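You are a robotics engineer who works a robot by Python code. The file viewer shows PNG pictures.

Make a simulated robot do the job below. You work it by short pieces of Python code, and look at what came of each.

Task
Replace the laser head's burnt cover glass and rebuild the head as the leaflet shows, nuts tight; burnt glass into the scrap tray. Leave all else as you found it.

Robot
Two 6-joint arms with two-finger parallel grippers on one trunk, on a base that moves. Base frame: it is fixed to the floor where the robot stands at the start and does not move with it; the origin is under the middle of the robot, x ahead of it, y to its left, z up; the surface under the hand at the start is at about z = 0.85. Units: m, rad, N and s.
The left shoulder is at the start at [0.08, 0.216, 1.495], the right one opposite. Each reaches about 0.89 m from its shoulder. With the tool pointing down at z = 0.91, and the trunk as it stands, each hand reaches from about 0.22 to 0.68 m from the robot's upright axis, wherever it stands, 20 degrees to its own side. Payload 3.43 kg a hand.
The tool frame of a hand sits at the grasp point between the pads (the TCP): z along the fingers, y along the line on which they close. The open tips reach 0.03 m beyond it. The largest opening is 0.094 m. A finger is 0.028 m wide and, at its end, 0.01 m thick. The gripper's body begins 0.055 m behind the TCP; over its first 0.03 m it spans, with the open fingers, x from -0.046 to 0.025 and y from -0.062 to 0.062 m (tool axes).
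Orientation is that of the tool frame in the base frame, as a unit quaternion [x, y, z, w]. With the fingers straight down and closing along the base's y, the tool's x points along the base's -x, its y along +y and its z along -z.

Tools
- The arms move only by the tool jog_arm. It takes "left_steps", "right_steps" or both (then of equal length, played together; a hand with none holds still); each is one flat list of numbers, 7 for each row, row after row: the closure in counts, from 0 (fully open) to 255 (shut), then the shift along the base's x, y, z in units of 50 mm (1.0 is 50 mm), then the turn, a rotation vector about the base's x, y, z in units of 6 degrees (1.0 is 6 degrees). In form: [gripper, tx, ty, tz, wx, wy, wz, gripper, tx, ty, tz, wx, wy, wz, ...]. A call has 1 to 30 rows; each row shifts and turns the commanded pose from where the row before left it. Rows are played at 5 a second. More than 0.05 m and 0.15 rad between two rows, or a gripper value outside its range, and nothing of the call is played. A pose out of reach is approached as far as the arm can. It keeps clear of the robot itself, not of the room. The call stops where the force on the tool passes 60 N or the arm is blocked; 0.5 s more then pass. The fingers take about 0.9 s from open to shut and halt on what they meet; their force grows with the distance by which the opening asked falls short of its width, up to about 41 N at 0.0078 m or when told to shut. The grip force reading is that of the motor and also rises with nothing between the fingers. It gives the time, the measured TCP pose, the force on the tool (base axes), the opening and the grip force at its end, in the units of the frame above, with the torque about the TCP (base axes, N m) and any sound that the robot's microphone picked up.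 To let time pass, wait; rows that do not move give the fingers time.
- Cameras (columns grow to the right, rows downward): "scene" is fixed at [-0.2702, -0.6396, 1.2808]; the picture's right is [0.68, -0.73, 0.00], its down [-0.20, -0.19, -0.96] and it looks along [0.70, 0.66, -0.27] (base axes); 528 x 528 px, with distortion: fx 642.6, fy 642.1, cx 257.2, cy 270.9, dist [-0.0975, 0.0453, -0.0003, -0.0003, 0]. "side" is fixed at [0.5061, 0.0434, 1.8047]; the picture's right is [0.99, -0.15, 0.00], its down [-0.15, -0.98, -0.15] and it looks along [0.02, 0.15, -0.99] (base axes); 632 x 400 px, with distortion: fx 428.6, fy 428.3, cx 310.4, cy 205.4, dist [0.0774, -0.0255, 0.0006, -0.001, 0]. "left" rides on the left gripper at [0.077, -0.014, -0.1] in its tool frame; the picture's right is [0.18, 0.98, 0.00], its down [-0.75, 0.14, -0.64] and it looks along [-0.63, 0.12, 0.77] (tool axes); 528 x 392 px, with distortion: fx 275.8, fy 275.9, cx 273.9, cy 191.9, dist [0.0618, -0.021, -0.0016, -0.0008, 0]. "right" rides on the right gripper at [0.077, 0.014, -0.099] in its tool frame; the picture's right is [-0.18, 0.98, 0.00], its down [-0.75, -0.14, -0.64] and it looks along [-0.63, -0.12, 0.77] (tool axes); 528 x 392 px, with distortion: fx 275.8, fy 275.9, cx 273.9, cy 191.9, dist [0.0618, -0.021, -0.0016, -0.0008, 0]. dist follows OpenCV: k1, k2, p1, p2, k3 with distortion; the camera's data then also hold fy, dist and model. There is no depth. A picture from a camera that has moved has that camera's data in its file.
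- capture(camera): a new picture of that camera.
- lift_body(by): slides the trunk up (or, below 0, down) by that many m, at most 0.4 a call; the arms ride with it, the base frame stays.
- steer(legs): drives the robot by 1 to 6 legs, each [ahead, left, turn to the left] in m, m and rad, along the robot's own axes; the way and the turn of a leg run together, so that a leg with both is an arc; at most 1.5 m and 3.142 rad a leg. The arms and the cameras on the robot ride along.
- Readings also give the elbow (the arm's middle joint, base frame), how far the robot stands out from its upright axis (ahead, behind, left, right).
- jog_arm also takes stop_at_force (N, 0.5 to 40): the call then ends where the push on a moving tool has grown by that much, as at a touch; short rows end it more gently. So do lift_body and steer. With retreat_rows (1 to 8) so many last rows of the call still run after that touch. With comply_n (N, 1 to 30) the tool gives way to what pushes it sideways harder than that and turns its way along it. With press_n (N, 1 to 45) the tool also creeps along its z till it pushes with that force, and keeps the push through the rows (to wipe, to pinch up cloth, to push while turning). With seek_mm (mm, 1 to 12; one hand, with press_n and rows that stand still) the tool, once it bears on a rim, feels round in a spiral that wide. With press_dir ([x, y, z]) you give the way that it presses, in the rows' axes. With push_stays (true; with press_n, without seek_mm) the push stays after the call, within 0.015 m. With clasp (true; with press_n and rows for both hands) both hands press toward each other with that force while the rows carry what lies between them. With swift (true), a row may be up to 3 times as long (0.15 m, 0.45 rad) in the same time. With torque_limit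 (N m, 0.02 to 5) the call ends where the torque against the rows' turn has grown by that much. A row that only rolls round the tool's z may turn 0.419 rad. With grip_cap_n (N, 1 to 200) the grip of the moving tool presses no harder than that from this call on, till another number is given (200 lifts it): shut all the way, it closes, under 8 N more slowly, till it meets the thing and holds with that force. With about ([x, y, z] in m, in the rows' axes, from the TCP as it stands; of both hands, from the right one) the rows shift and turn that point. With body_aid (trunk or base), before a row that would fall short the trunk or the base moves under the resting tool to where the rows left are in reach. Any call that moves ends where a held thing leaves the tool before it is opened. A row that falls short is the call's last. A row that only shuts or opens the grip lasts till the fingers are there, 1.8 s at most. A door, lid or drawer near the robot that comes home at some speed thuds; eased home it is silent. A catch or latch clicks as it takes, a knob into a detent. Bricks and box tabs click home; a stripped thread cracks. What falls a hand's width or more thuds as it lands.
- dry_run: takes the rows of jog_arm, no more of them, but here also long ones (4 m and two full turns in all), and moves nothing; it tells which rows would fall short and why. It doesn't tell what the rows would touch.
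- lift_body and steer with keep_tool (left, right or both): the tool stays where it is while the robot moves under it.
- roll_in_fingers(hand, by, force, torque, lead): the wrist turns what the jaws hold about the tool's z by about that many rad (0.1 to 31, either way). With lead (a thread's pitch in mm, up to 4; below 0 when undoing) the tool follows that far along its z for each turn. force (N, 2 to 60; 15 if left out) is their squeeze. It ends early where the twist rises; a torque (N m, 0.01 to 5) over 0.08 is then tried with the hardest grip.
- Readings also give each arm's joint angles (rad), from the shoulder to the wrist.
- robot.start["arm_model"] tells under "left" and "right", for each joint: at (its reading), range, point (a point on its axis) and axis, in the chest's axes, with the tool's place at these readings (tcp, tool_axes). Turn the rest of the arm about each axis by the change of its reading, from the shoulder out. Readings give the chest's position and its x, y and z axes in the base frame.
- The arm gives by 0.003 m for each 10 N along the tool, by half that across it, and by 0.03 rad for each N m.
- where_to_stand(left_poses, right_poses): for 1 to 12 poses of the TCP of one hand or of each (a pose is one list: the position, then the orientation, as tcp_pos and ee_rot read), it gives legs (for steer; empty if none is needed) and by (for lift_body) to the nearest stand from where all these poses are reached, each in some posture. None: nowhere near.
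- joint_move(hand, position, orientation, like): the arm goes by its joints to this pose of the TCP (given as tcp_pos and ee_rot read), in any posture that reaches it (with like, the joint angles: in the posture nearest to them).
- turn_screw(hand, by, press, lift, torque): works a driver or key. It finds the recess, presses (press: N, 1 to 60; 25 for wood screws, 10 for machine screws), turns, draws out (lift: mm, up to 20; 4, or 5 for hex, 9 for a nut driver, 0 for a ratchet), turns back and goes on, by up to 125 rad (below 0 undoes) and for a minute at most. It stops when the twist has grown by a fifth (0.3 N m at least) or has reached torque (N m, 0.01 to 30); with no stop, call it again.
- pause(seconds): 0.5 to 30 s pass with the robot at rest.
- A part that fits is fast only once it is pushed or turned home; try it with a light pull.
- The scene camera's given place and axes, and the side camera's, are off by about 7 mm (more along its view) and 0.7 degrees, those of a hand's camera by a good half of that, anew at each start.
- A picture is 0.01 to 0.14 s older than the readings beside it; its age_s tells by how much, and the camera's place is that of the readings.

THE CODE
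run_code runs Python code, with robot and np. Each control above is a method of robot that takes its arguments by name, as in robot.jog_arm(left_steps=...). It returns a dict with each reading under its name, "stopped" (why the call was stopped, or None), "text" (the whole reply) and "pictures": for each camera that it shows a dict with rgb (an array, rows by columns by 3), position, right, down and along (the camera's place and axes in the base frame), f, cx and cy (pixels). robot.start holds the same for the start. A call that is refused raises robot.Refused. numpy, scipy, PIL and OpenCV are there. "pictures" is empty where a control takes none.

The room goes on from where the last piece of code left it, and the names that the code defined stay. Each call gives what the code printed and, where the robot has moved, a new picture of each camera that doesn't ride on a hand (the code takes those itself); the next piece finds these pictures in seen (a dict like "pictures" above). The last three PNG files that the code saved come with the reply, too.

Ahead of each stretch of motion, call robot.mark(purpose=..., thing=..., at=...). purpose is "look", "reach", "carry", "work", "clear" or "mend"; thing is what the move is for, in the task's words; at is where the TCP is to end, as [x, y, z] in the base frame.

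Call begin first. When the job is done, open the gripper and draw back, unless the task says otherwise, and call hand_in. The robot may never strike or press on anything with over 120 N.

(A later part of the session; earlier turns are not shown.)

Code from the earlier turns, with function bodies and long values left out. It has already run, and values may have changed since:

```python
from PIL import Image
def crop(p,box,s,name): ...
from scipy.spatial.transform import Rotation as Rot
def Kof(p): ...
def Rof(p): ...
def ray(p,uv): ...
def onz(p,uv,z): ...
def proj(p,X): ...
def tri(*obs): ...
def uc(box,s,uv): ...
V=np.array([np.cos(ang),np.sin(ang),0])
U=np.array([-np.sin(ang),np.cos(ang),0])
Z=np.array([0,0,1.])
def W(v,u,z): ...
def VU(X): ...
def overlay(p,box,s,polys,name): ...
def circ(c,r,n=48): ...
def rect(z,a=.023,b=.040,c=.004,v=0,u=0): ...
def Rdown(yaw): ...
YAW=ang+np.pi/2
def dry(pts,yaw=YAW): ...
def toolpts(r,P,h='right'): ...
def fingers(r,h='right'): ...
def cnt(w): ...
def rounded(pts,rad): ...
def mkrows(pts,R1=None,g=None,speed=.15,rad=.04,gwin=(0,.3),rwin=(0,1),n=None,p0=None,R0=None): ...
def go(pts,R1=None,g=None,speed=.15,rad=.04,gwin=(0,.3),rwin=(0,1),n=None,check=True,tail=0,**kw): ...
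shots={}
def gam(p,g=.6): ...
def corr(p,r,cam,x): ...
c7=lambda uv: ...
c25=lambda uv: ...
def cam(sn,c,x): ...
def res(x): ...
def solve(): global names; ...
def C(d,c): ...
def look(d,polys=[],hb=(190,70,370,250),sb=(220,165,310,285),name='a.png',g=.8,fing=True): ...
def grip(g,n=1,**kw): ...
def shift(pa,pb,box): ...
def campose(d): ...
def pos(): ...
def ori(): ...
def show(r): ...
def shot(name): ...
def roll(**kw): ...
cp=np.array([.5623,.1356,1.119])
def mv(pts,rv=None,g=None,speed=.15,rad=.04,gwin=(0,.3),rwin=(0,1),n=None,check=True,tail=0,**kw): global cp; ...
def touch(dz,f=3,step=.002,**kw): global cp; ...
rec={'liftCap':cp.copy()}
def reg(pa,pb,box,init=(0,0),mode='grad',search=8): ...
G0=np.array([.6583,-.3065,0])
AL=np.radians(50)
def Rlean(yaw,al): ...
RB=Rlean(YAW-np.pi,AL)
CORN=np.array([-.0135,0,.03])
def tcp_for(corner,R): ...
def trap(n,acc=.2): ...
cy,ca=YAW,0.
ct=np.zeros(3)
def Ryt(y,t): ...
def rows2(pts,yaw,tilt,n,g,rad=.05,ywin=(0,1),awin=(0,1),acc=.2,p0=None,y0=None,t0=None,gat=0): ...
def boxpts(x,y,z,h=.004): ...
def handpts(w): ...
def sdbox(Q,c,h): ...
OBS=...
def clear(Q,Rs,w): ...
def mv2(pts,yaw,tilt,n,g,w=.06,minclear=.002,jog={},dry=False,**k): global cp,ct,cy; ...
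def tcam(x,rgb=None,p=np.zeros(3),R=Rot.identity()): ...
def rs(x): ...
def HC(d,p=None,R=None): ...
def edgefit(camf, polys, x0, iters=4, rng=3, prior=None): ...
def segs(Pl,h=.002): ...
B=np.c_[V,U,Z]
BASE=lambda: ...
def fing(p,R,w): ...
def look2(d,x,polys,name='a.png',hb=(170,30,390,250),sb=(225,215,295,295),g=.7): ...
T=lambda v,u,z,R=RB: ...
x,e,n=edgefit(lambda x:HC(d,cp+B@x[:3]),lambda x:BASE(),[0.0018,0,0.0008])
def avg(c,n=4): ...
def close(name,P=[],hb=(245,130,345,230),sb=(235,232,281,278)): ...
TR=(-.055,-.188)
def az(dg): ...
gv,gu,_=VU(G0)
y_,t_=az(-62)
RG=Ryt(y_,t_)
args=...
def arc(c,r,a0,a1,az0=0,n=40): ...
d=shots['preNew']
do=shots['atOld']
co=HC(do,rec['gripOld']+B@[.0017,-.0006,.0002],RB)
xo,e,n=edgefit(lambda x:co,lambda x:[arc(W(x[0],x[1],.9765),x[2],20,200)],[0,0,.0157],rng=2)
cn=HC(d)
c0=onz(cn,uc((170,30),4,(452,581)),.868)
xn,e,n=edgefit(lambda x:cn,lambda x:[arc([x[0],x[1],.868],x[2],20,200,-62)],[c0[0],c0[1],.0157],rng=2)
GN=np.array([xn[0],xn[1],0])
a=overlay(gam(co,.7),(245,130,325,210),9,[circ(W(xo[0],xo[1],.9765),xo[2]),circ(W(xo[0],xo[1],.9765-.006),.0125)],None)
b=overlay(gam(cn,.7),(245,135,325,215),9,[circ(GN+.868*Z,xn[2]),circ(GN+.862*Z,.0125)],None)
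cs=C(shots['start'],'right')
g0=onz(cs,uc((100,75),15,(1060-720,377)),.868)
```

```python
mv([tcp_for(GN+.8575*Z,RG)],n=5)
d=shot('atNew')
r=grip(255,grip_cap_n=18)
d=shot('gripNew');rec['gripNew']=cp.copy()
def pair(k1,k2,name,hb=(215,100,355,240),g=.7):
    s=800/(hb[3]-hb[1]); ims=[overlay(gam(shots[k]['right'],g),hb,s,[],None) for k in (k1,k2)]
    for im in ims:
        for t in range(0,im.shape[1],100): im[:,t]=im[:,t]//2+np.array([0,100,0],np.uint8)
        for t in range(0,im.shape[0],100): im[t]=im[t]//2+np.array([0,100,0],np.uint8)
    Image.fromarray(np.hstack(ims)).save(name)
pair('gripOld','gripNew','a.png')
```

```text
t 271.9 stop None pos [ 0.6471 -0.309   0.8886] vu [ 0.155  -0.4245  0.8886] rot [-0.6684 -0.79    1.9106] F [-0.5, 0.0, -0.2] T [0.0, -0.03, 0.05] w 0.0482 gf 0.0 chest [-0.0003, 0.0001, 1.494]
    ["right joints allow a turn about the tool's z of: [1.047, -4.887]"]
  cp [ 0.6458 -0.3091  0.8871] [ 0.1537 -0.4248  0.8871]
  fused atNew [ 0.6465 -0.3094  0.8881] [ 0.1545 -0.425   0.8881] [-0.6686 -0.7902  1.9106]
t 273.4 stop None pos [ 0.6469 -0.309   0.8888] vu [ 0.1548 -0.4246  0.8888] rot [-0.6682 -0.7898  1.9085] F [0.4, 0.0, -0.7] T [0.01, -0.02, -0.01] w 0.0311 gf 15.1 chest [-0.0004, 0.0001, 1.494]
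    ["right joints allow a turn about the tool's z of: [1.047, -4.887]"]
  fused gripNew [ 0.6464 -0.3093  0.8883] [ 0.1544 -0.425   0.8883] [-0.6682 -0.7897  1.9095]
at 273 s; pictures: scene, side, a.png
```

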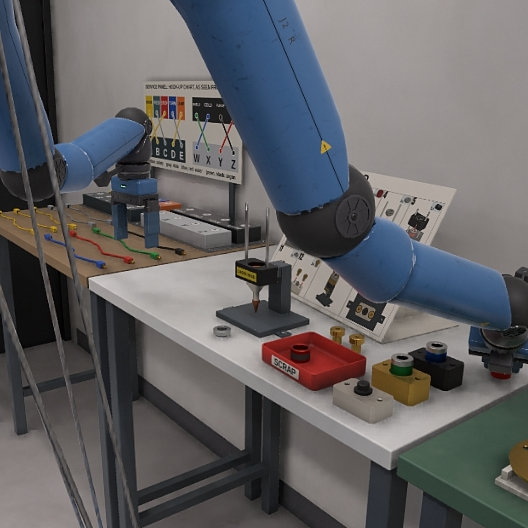

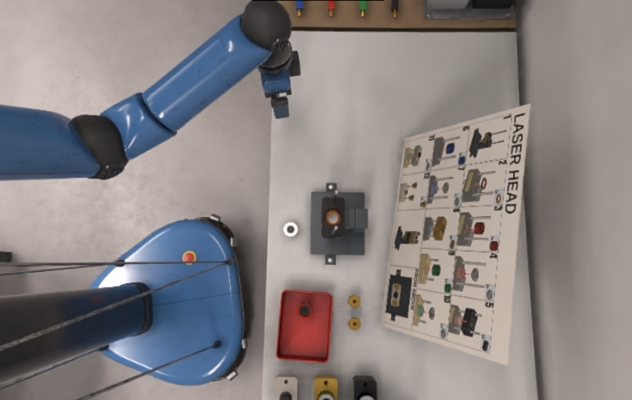

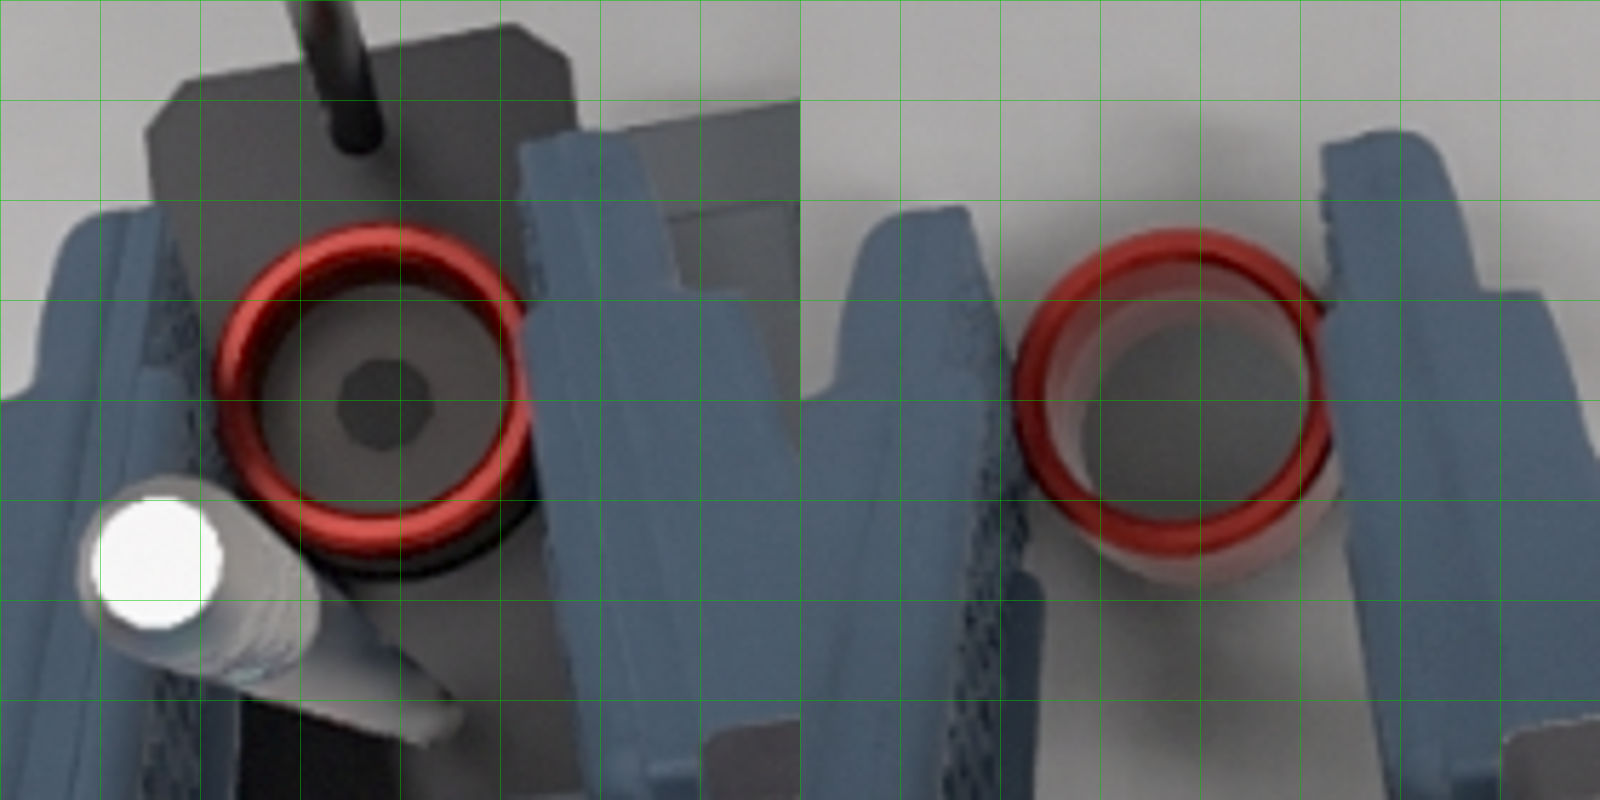

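```python
y_,t_=az(0)
robot.mark(purpose='carry',thing='new cover glass',at=list(T(-.0017,.0005,.9655)))
mv2([cp+.11*Z,T(.02,-.17,1.105),T(-.0017,.0005,1.115),T(-.0017,.0005,.979)],y_,t_,28,255,w=.032,ywin=(.08,.6),awin=(.08,.6),acc=.35,rad=[.06,.08,.022])
d=shot('preIn')
x,e,n=edgefit(lambda x:HC(d,cp+B@x[:3]),lambda x:BASE(),[0.0018,0,0.0008]);print(x,e,n)
print('corner',VU(cp+B@x+RB.apply(CORN)))
look2(d,x,[rect(.9625,.023,.04,.005),circ(W(0,0,.990),.0157)],'b.png')
pair('liftOld','preIn','a.png')
```

```text
max turn 0.118 max step 0.0385
clear mm {'rodR': 6, 'rodL': 15, 'base': 16, 'col': 16, 'black': 21, 'blacklens': 25, 'table': 10}
t 279.5 stop None pos [0.5588 0.1212 1.0087] vu [-0.0016 -0.0142  1.0087] rot [-0.211  -1.3052  2.8498] F [0.0, 0.6, -0.6] T [0.03, -0.01, -0.02] w 0.031 gf 15.5 chest [-0.0004, 0.0002, 1.494]
    ["right joints allow a turn about the tool's z of: [1.047, -4.887]"]
  cp [-0.0017 -0.0138  1.0086] roterr [-0.0036  0.0022  0.0007] q [-0.384, 0.387, 0.0, 1.201, 0.785, -1.175, 1.958]
  fused preIn [0.5589 0.121  1.008 ] [-0.0015 -0.0144  1.008 ] [-0.2112 -1.3035  2.8496]
[ 0.0007 -0.0006 -0.    ] 0.19796958064793502 54
corner [-0.001  -0.0001  0.979 ]
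at 279 s; pictures: scene, side, b.png, a.png
```

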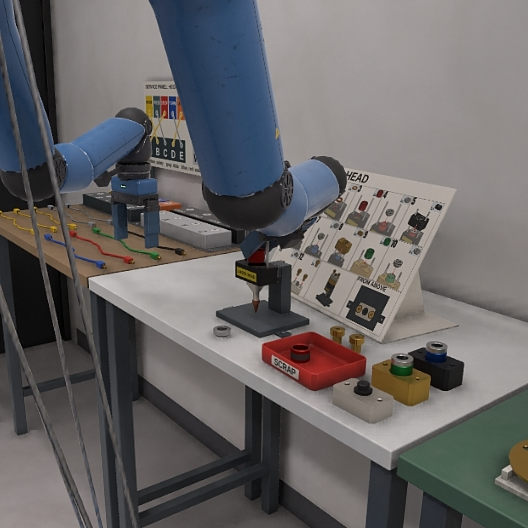

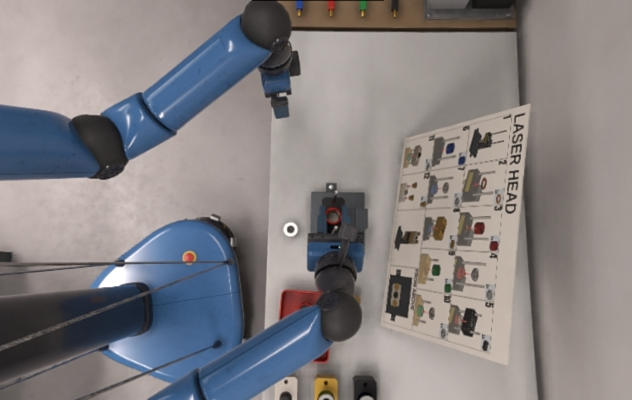

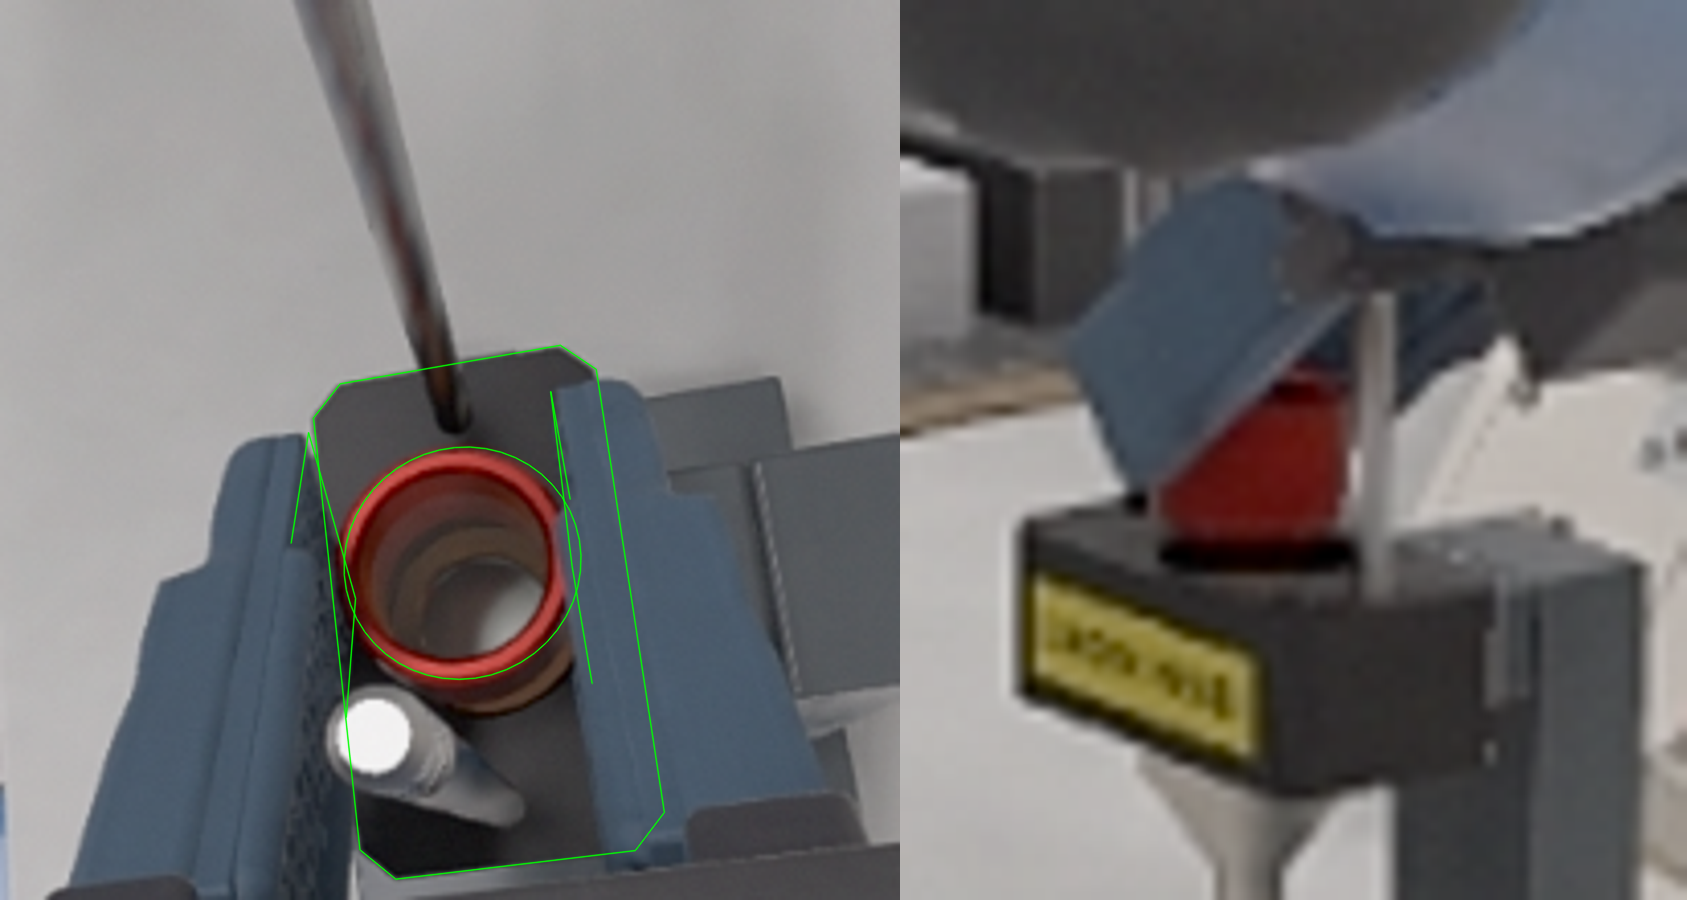

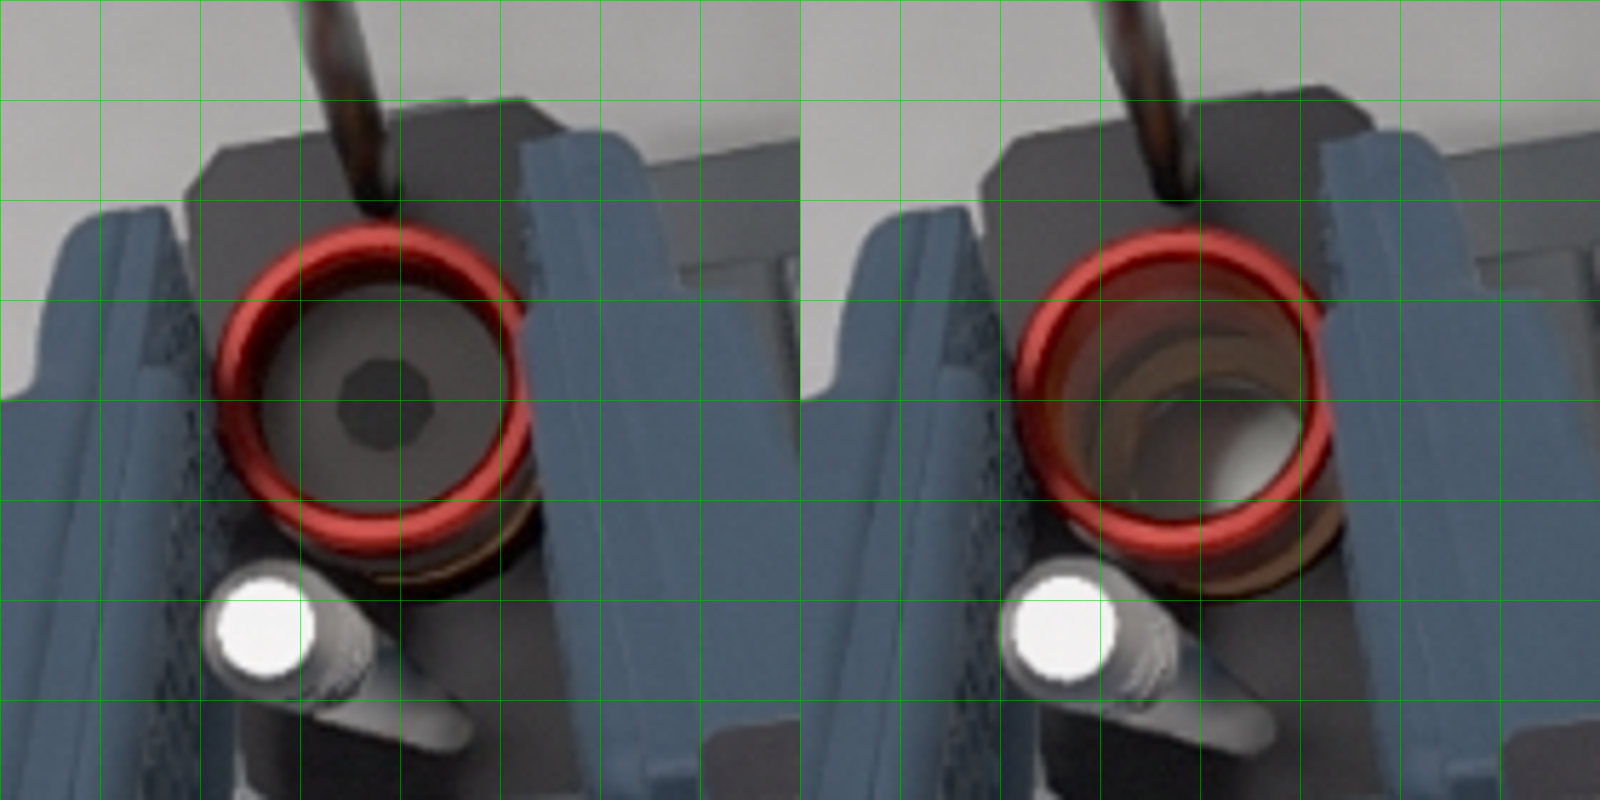

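```python
c1=cp+.0008*V+.0002*U
r=mv([c1-.004*Z,c1-.0165*Z],g=255,n=12,rad=.001,check=False,stop_at_force=4)
d=shot('inNew')
x,e,n=edgefit(lambda x:HC(d,cp+B@x[:3]),lambda x:BASE(),[0.001,0,0.0]);print(x,e,n)
print('corner',VU(cp+B@x+RB.apply(CORN)))
pair('gripOld','inNew','a.png')
def spair(k1,k2,name,sb=(235,232,281,278),g=.6):
    s=800/(sb[3]-sb[1]); ims=[overlay(gam(shots[k]['scene'],g),sb,s,[],None) for k in (k1,k2)]
    for im in ims:
        for t in range(0,im.shape[1],100): im[:,t]=im[:,t]//2+np.array([0,100,0],np.uint8)
        for t in range(0,im.shape[0],100): im[t]=im[t]//2+np.array([0,100,0],np.uint8)
    Image.fromarray(np.hstack(ims)).save(name)
spair('gripOld','inNew','b.png')
```

```text
t 282.4 stop stopped in row 12 (right hand): the force on the tool changed by as much as was asked; the commanded pose now lies on the row's line, as far along as the tool got pos [0.5604 0.1212 0.9953] vu [-0.     -0.014   0.9953] rot [-0.2156 -1.3084  2.8479] F [0.6, 0.4, 2.1] T [0.03, 0.0, -0.01] w 0.031 gf 15.1 chest [-0.0006, 0.0001, 1.494]
    ["right joints allow a turn about the tool's z of: [1.047, -4.887]", "stopped in row 12 (right hand): the force on the tool changed by as much as was asked; the commanded pose now lies on the row's line, as far along as the tool got"]
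  cp [0.5596 0.1217 0.9953] [-0.0009 -0.0136  0.9953]
  fused inNew [0.5602 0.1206 0.9948] [-0.0001 -0.0146  0.9948] [ 0.2138  1.3078 -2.8475]
[ 0.0015 -0.0011 -0.0004] 0.12847795792027403 48
corner [ 0.0006 -0.0004  0.9653]
at 282 s; pictures: scene, side, a.png, b.png
```

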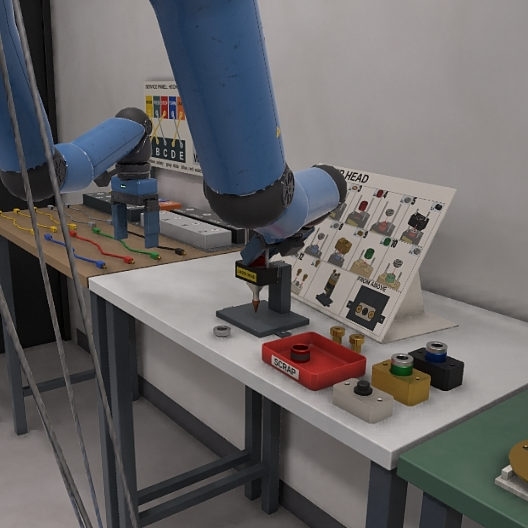

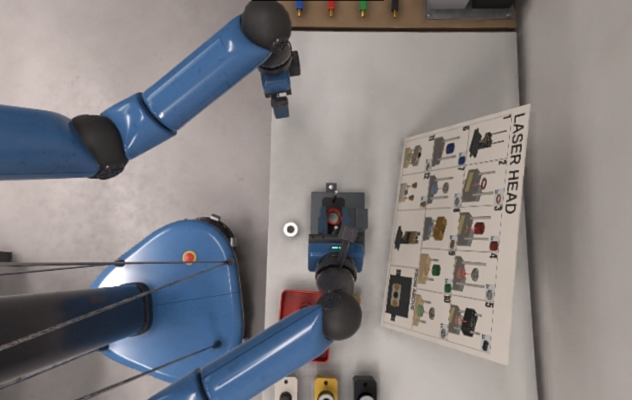

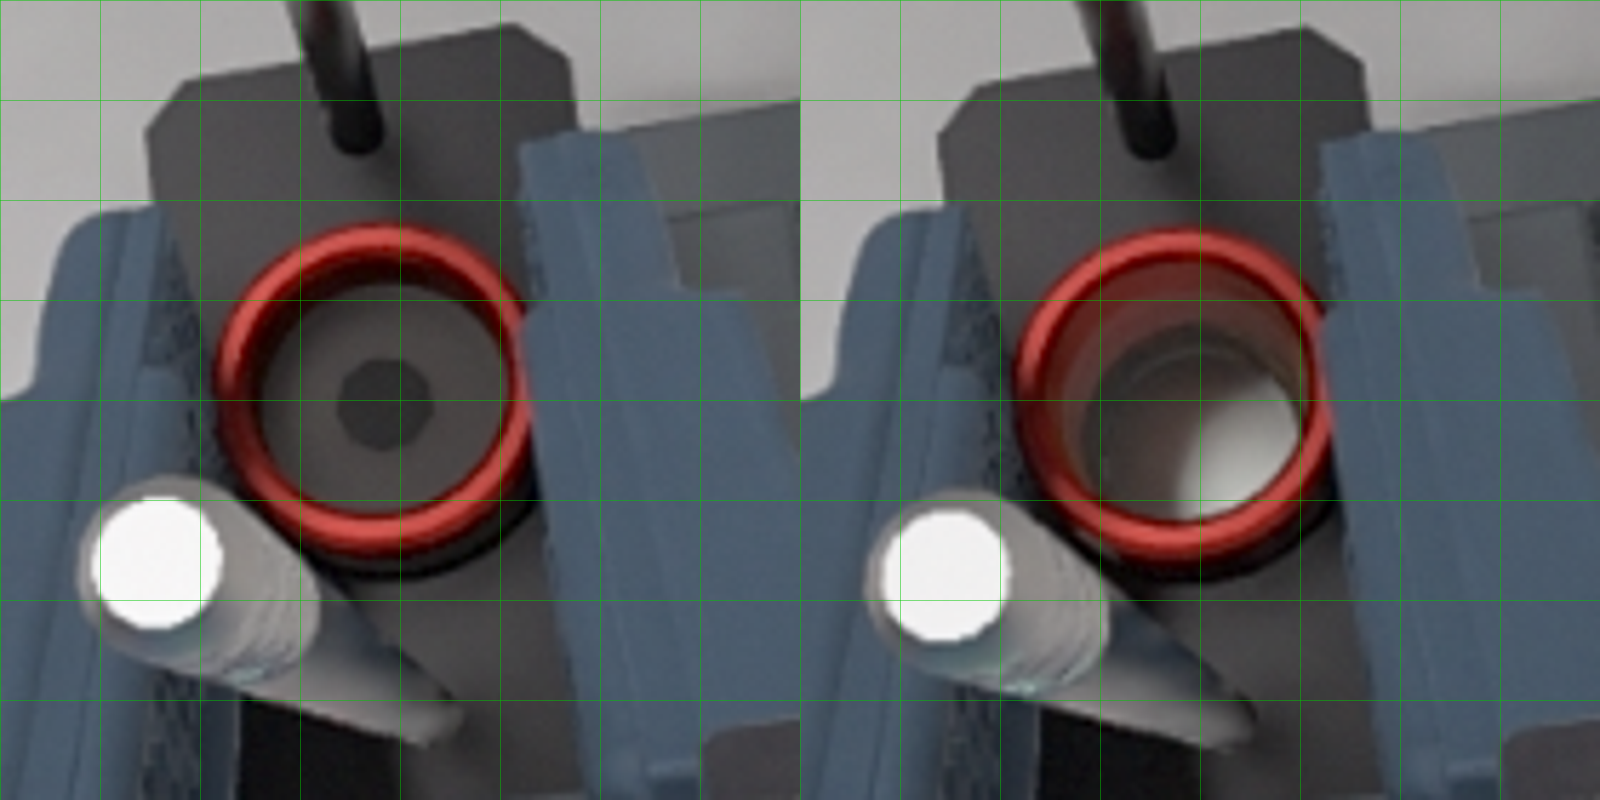

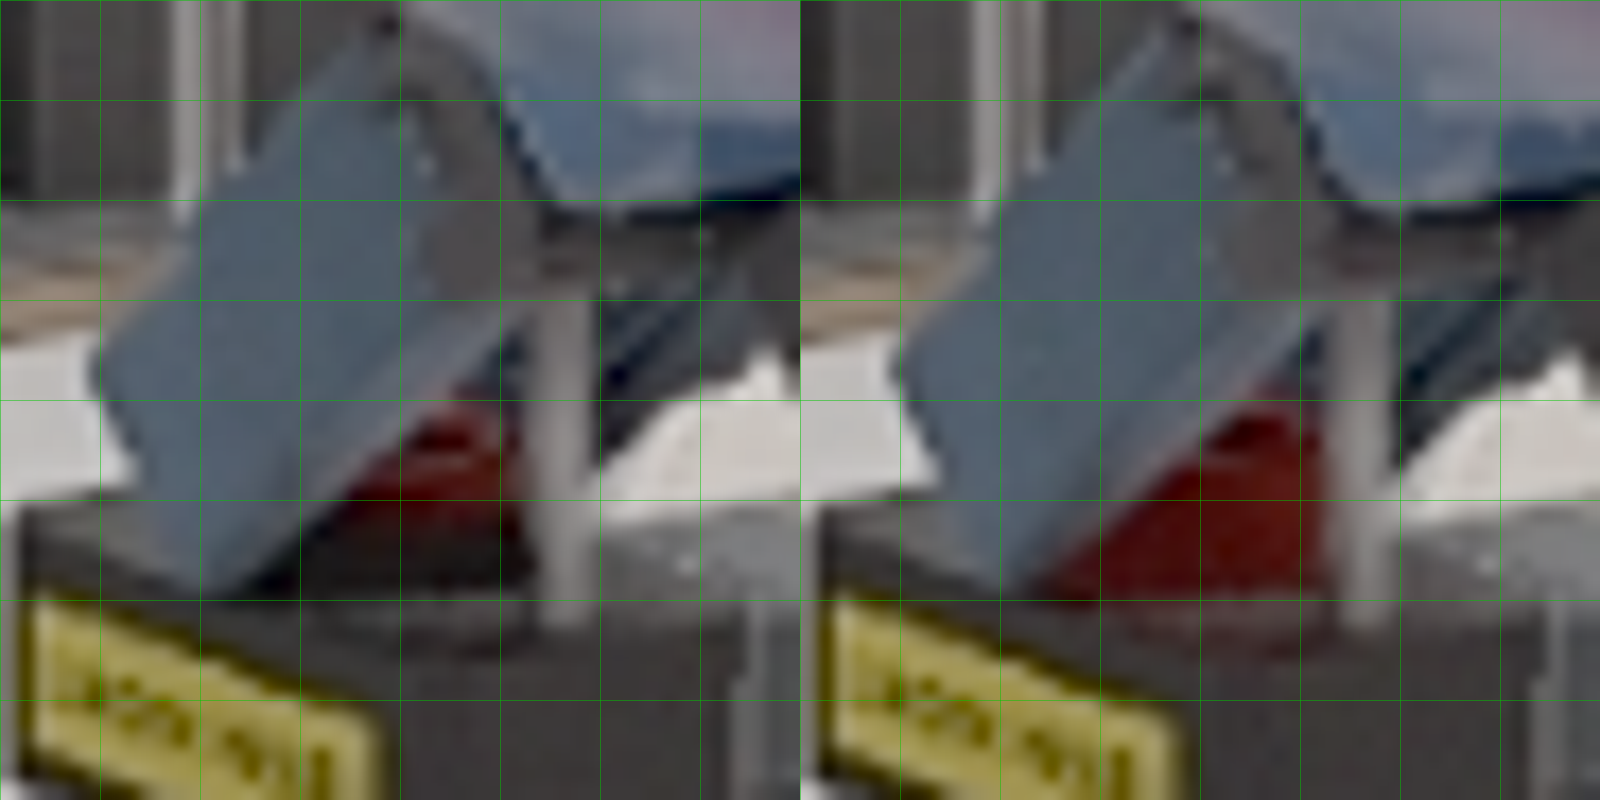

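```python
robot.mark(purpose='clear',thing='new cover glass',at=list(T(-.001,-.075,.995)))
grip(cnt(.044))
d=shot('relNew')
sp=OBS.pop('spacer')
robot.mark(purpose='reach',thing='spacer',at=list(rec['setSp']))
mv2([T(-.001,-.01,.985),T(-.001,-.075,.995),T(-.07,-.085,.995),T(-.0895,-.02,.93),rec['setSp']+.0005*V+.0003*U],cy,ct,18,cnt(.044),w=.044,acc=.4,rad=[.02,.025,.04,.04],minclear=.002)
d=shot('atSp2')
pair('relSp','atSp2','a.png');spair('relSp','atSp2','b.png',sb=(195,300,245,350))
```

```text
t 283.2 stop None pos [0.5602 0.121  0.9953] vu [-0.0002 -0.0142  0.9953] rot [-0.2156 -1.3084  2.8479] F [-1.0, 0.1, 2.4] T [-0.06, 0.01, 0.01] w 0.044 gf 0.1 chest [-0.0008, 0.0001, 1.494]
    ["right joints allow a turn about the tool's z of: [1.047, -4.887]"]
  fused relNew [0.56   0.1204 0.9948] [-0.0003 -0.0149  0.9948] [ 0.2138  1.3082 -2.8472]
max turn 0 max step 0.0278
clear mm {'rodR': 6, 'rodL': 20, 'base': 3, 'col': 3, 'plate': 12, 'table': 6, 'trayN': 32, 'trayW': 33}
t 287.1 stop None pos [0.4699 0.1205 0.8823] vu [-0.0892 -0.0293  0.8823] rot [-0.2156 -1.3084  2.8479] F [0.3, -0.4, -0.6] T [0.03, 0.01, -0.01] w 0.044 gf 0.1 chest [-0.0004, 0.0003, 1.494]
    ["right joints allow a turn about the tool's z of: [1.222, -4.712]"]
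  cp [-0.0895 -0.029   0.8834] roterr [-0.0013 -0.0005 -0.0004] q [-0.461, 0.227, 0.0, 1.026, 0.922, -0.894, 1.723]
  fused atSp2 [0.4699 0.1205 0.8826] [-0.0892 -0.0293  0.8826] [-0.2162 -1.3085  2.8472]
at 287 s; pictures: scene, side, a.png, b.png
```

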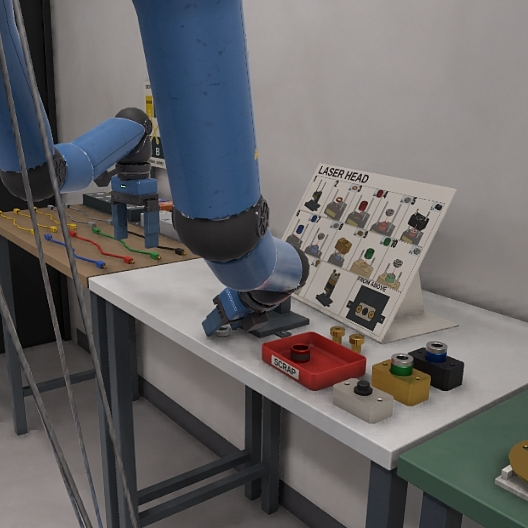

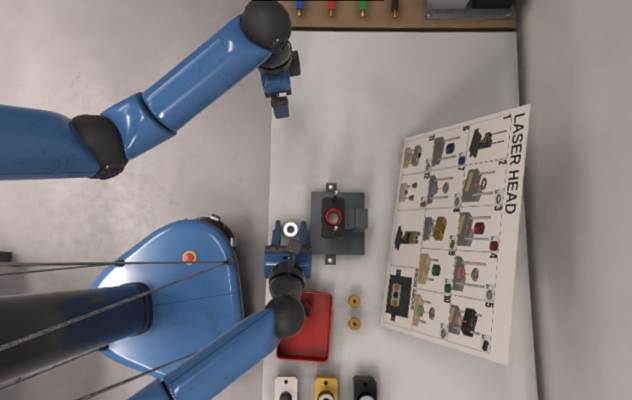

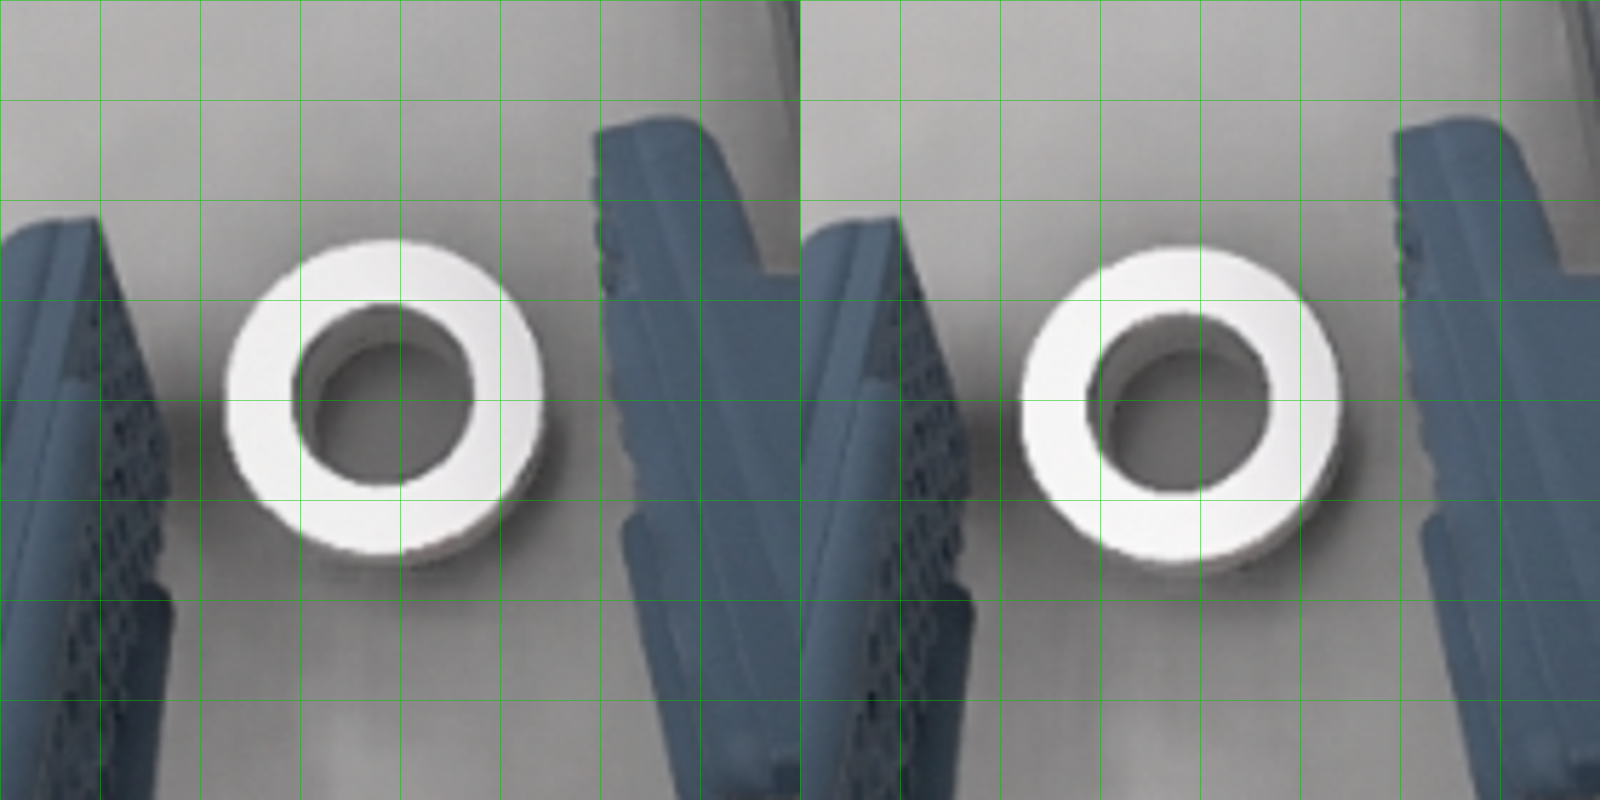

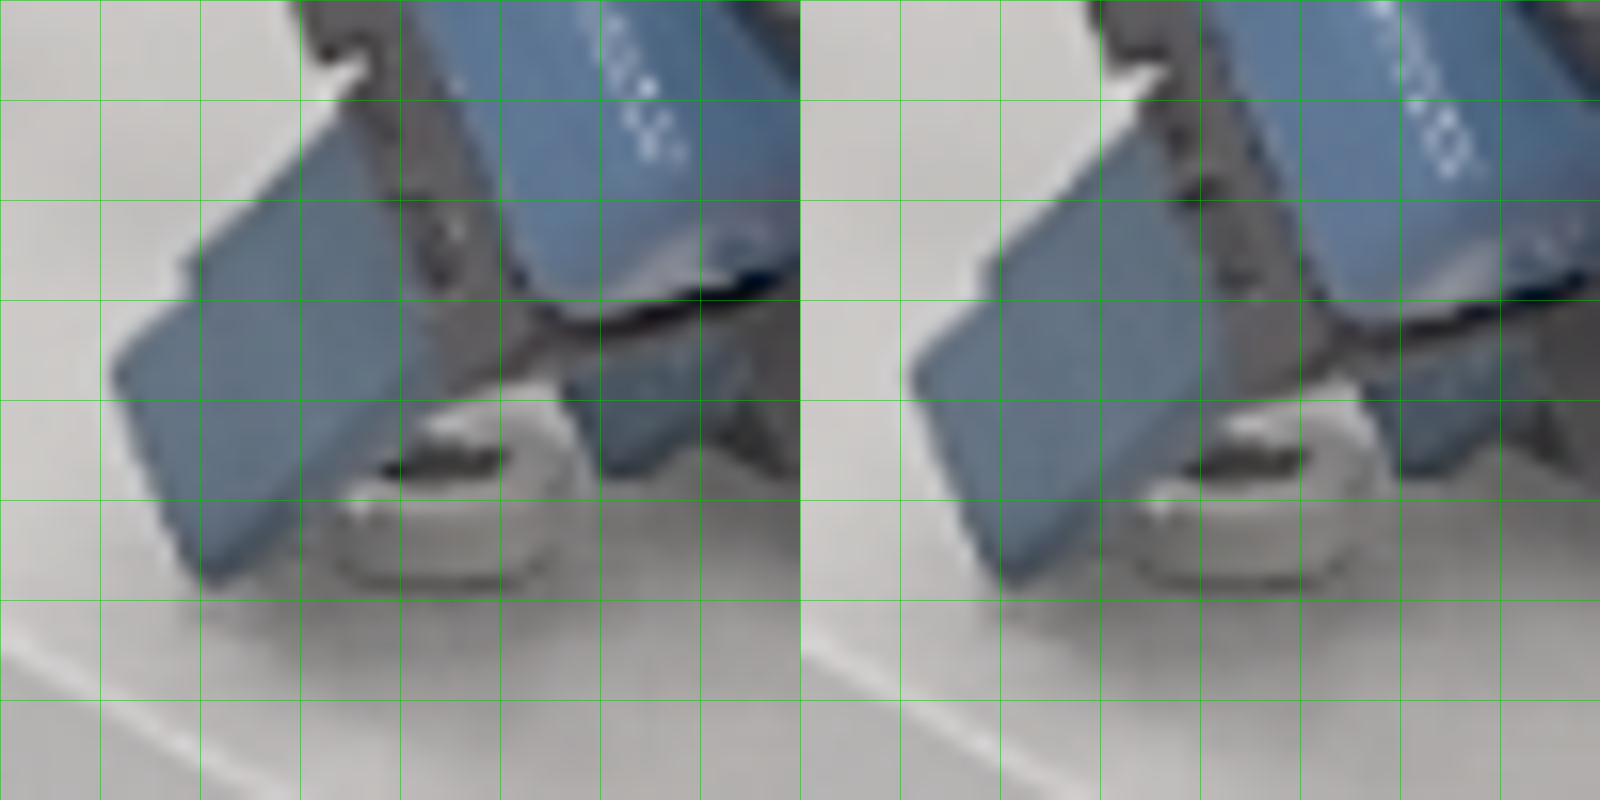

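```python
r=grip(255,grip_cap_n=16)
d=shot('gripSp2')
robot.mark(purpose='carry',thing='spacer',at=list(T(-.0012,.0007,.977)))
assert .029<r['right_width']<.034
mv2([T(-.0895,-.015,.93),T(-.095,-.008,1.088),T(-.0012,.0007,1.088),T(-.0012,.0007,.989)],cy,ct,19,255,w=.032,acc=.35,rad=[.03,.05,.03],minclear=.004)
d=shot('preSp2')
x,e,n=edgefit(lambda x:HC(d,cp+B@x[:3]),lambda x:BASE(),[0.001,-.0005,0.0]);print(x,e,n)
print('corner',VU(cp+B@x+RB.apply(CORN)))
zt=(cp+B@x+RB.apply(CORN))[2]+.0065
xs,e,n=edgefit(lambda y:HC(d,cp+B@x),lambda y:[circ(W(y[0],y[1],zt),y[2])],[0,0,.0092]);print('spacer centre',xs,e,n)
pair('liftSp','preSp2','a.png');spair('liftSp','preSp2','b.png')
```

```text
t 288.6 stop None pos [0.4699 0.1203 0.8818] vu [-0.0892 -0.0295  0.8818] rot [-0.2131 -1.3055  2.8464] F [-0.3, 0.4, 0.0] T [-0.02, 0.01, 0.0] w 0.0312 gf 15.6 chest [-0.0005, 0.0002, 1.494]
    ["right joints allow a turn about the tool's z of: [1.222, -4.712]"]
  fused gripSp2 [0.47   0.1202 0.8821] [-0.0891 -0.0295  0.8821] [-0.2144 -1.3067  2.8466]
max turn 0 max step 0.0321
clear mm {'rodR': 6, 'rodL': 15, 'base': 19, 'col': 26, 'plate': 16, 'table': 6, 'trayN': 32, 'trayW': 33}
t 292.6 stop None pos [0.5604 0.1213 1.0179] vu [-0.0001 -0.0139  1.0179] rot [-0.2131 -1.3055  2.8464] F [0.2, -0.2, -0.5] T [0.02, 0.01, -0.03] w 0.0311 gf 15.1 chest [-0.0004, 0.0002, 1.494]
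    ["right joints allow a turn about the tool's z of: [0.873, -4.887]"]
  cp [-0.0012 -0.0136  1.0186] roterr [-0.0023  0.002  -0.0024] q [-0.38, 0.386, 0.0, 1.232, 0.78, -1.199, 1.979]
  fused preSp2 [0.5597 0.1209 1.0178] [-0.0007 -0.0144  1.0178] [-0.2135 -1.3078  2.8474]
[ 0.0011 -0.0016 -0.0004] 0.1976317343424871 53
corner [-0.0001 -0.0009  0.9886]
spacer centre [-0.0004 -0.0006  0.009 ] 0.09724493229717716 48
at 293 s; pictures: scene, side, a.png, b.png
```

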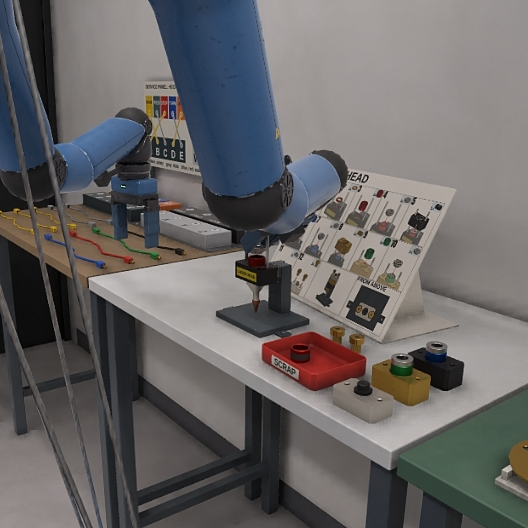

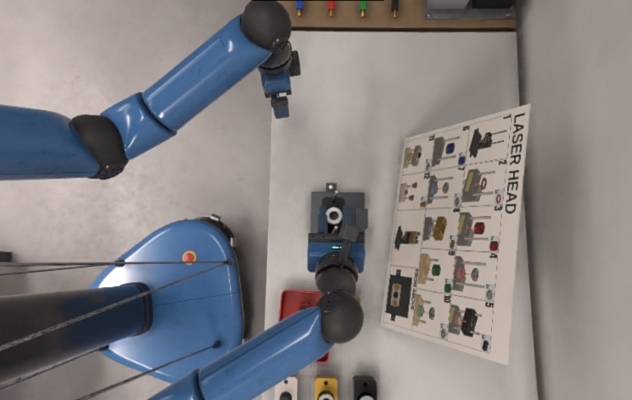

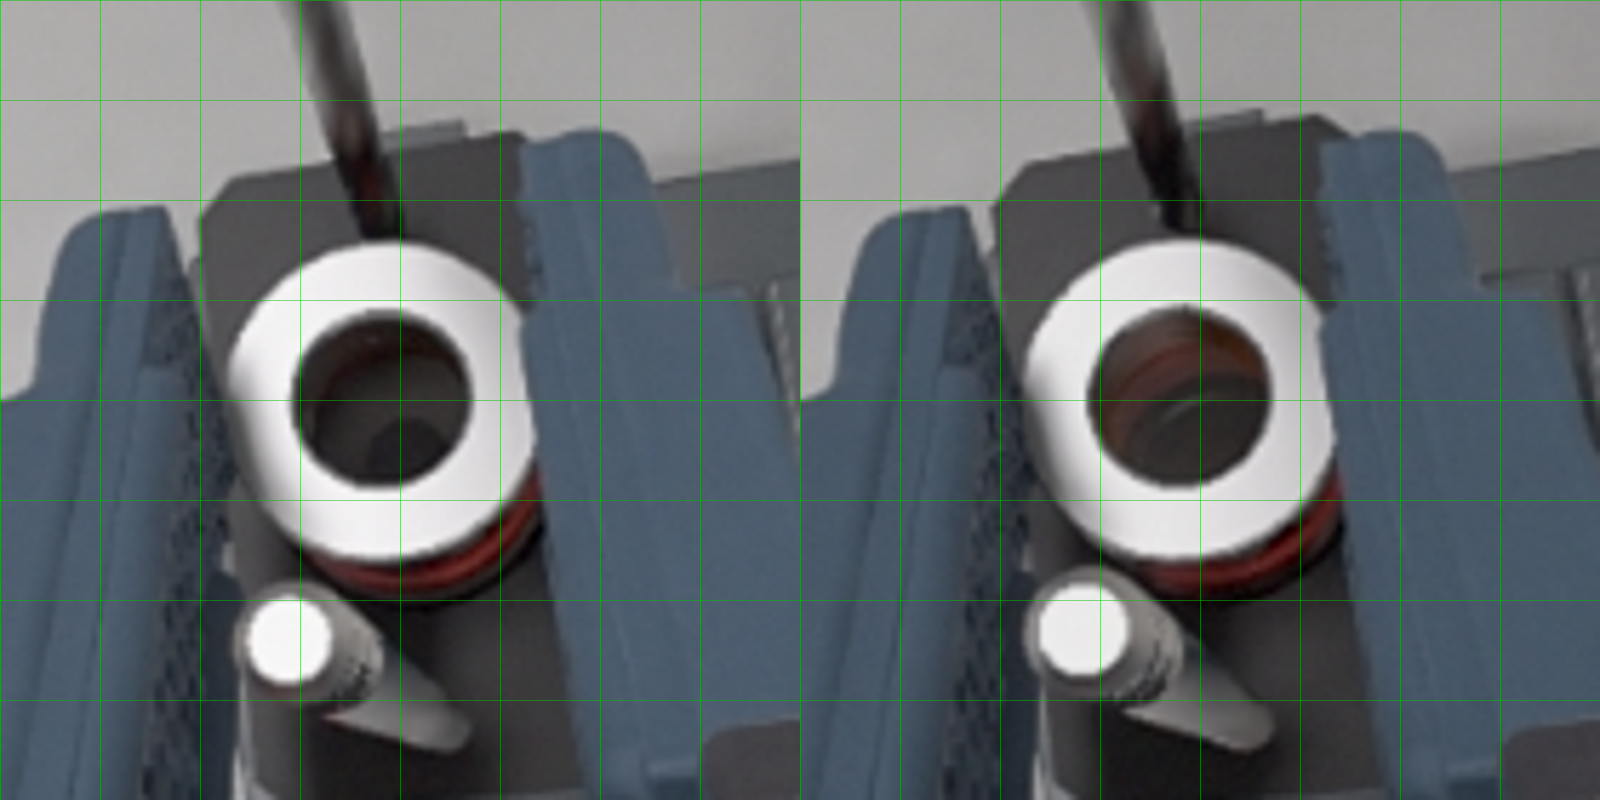

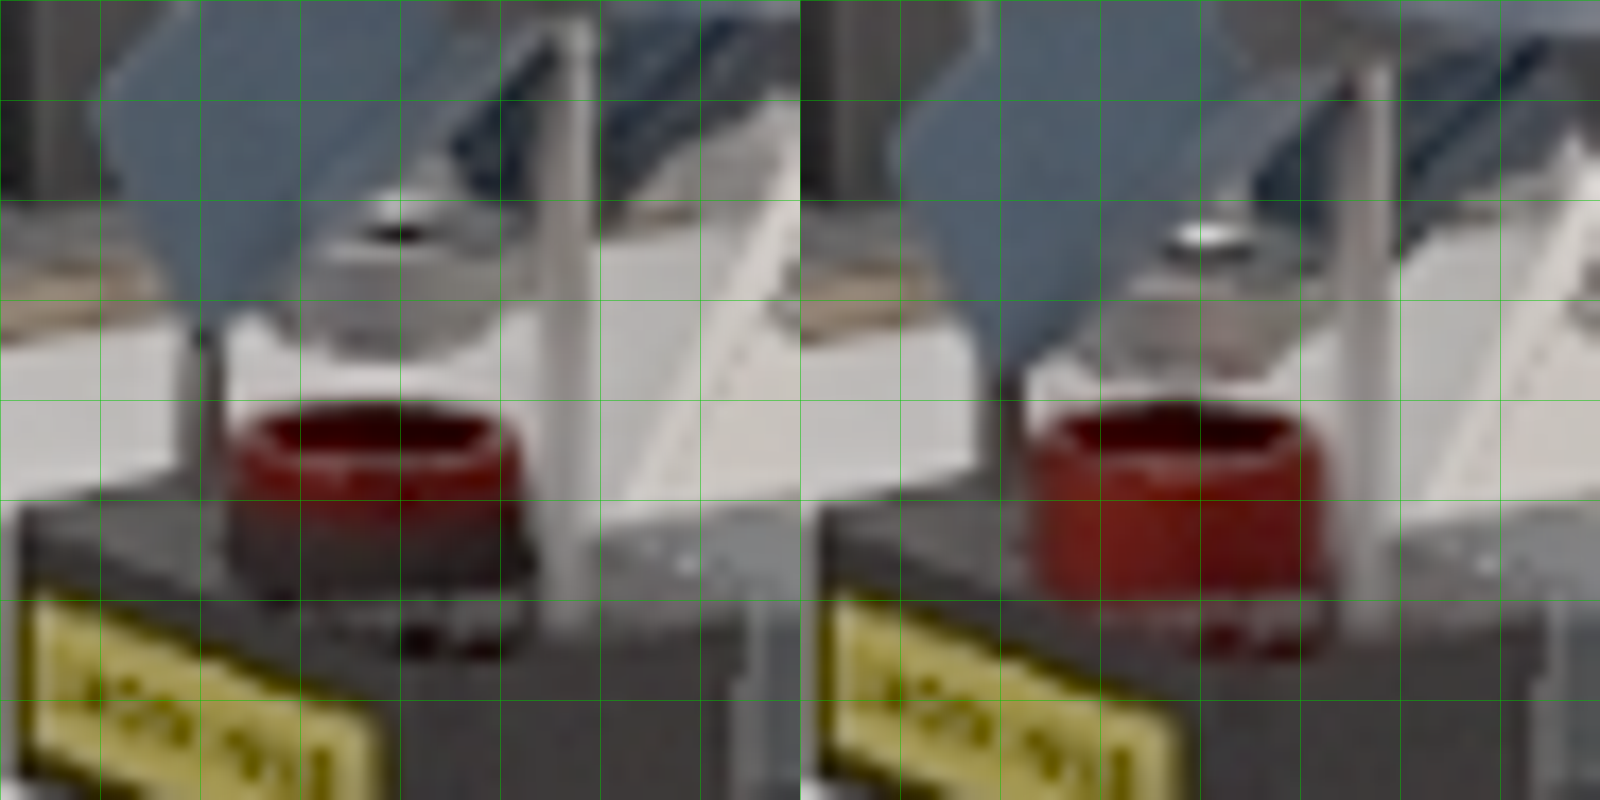

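```python
c1=cp+.0004*V+.0005*U
r=mv([c1-.004*Z,c1-.0145*Z],g=255,n=11,rad=.001,check=False,stop_at_force=3.5)
d=shot('inSp')
x,e,n=edgefit(lambda x:HC(d,cp+B@x[:3]),lambda x:BASE(),[0.001,-.001,0.0]);print(x,e,n)
print('corner',VU(cp+B@x+RB.apply(CORN)))
pair('gripSp','inSp','a.png');spair('gripSp','inSp','b.png')
```

```text
t 295.2 stop stopped in row 10 (right hand): the force on the tool changed by as much as was asked; the commanded pose now lies on the row's line, as far along as the tool got pos [0.5612 0.1216 1.0074] vu [ 0.0007 -0.0135  1.0074] rot [-0.2175 -1.305   2.8462] F [-0.4, -0.4, 1.4] T [0.05, -0.01, -0.03] w 0.0312 gf 15.7 chest [-0.0006, 0.0001, 1.494]
    ["right joints allow a turn about the tool's z of: [1.047, -4.887]", "stopped in row 10 (right hand): the force on the tool changed by as much as was asked; the commanded pose now lies on the row's line, as far along as the tool got"]
  cp [0.5598 0.1222 1.0074] [-0.0008 -0.0131  1.0074]
  fused inSp [0.5609 0.1215 1.0076] [ 0.0004 -0.0136  1.0076] [-0.2163 -1.3058  2.8478]
[ 0.0012 -0.0014  0.0003] 0.19804629712091665 42
corner [ 0.0004 -0.0002  0.9781]
at 295 s; pictures: scene, side, a.png, b.png
```

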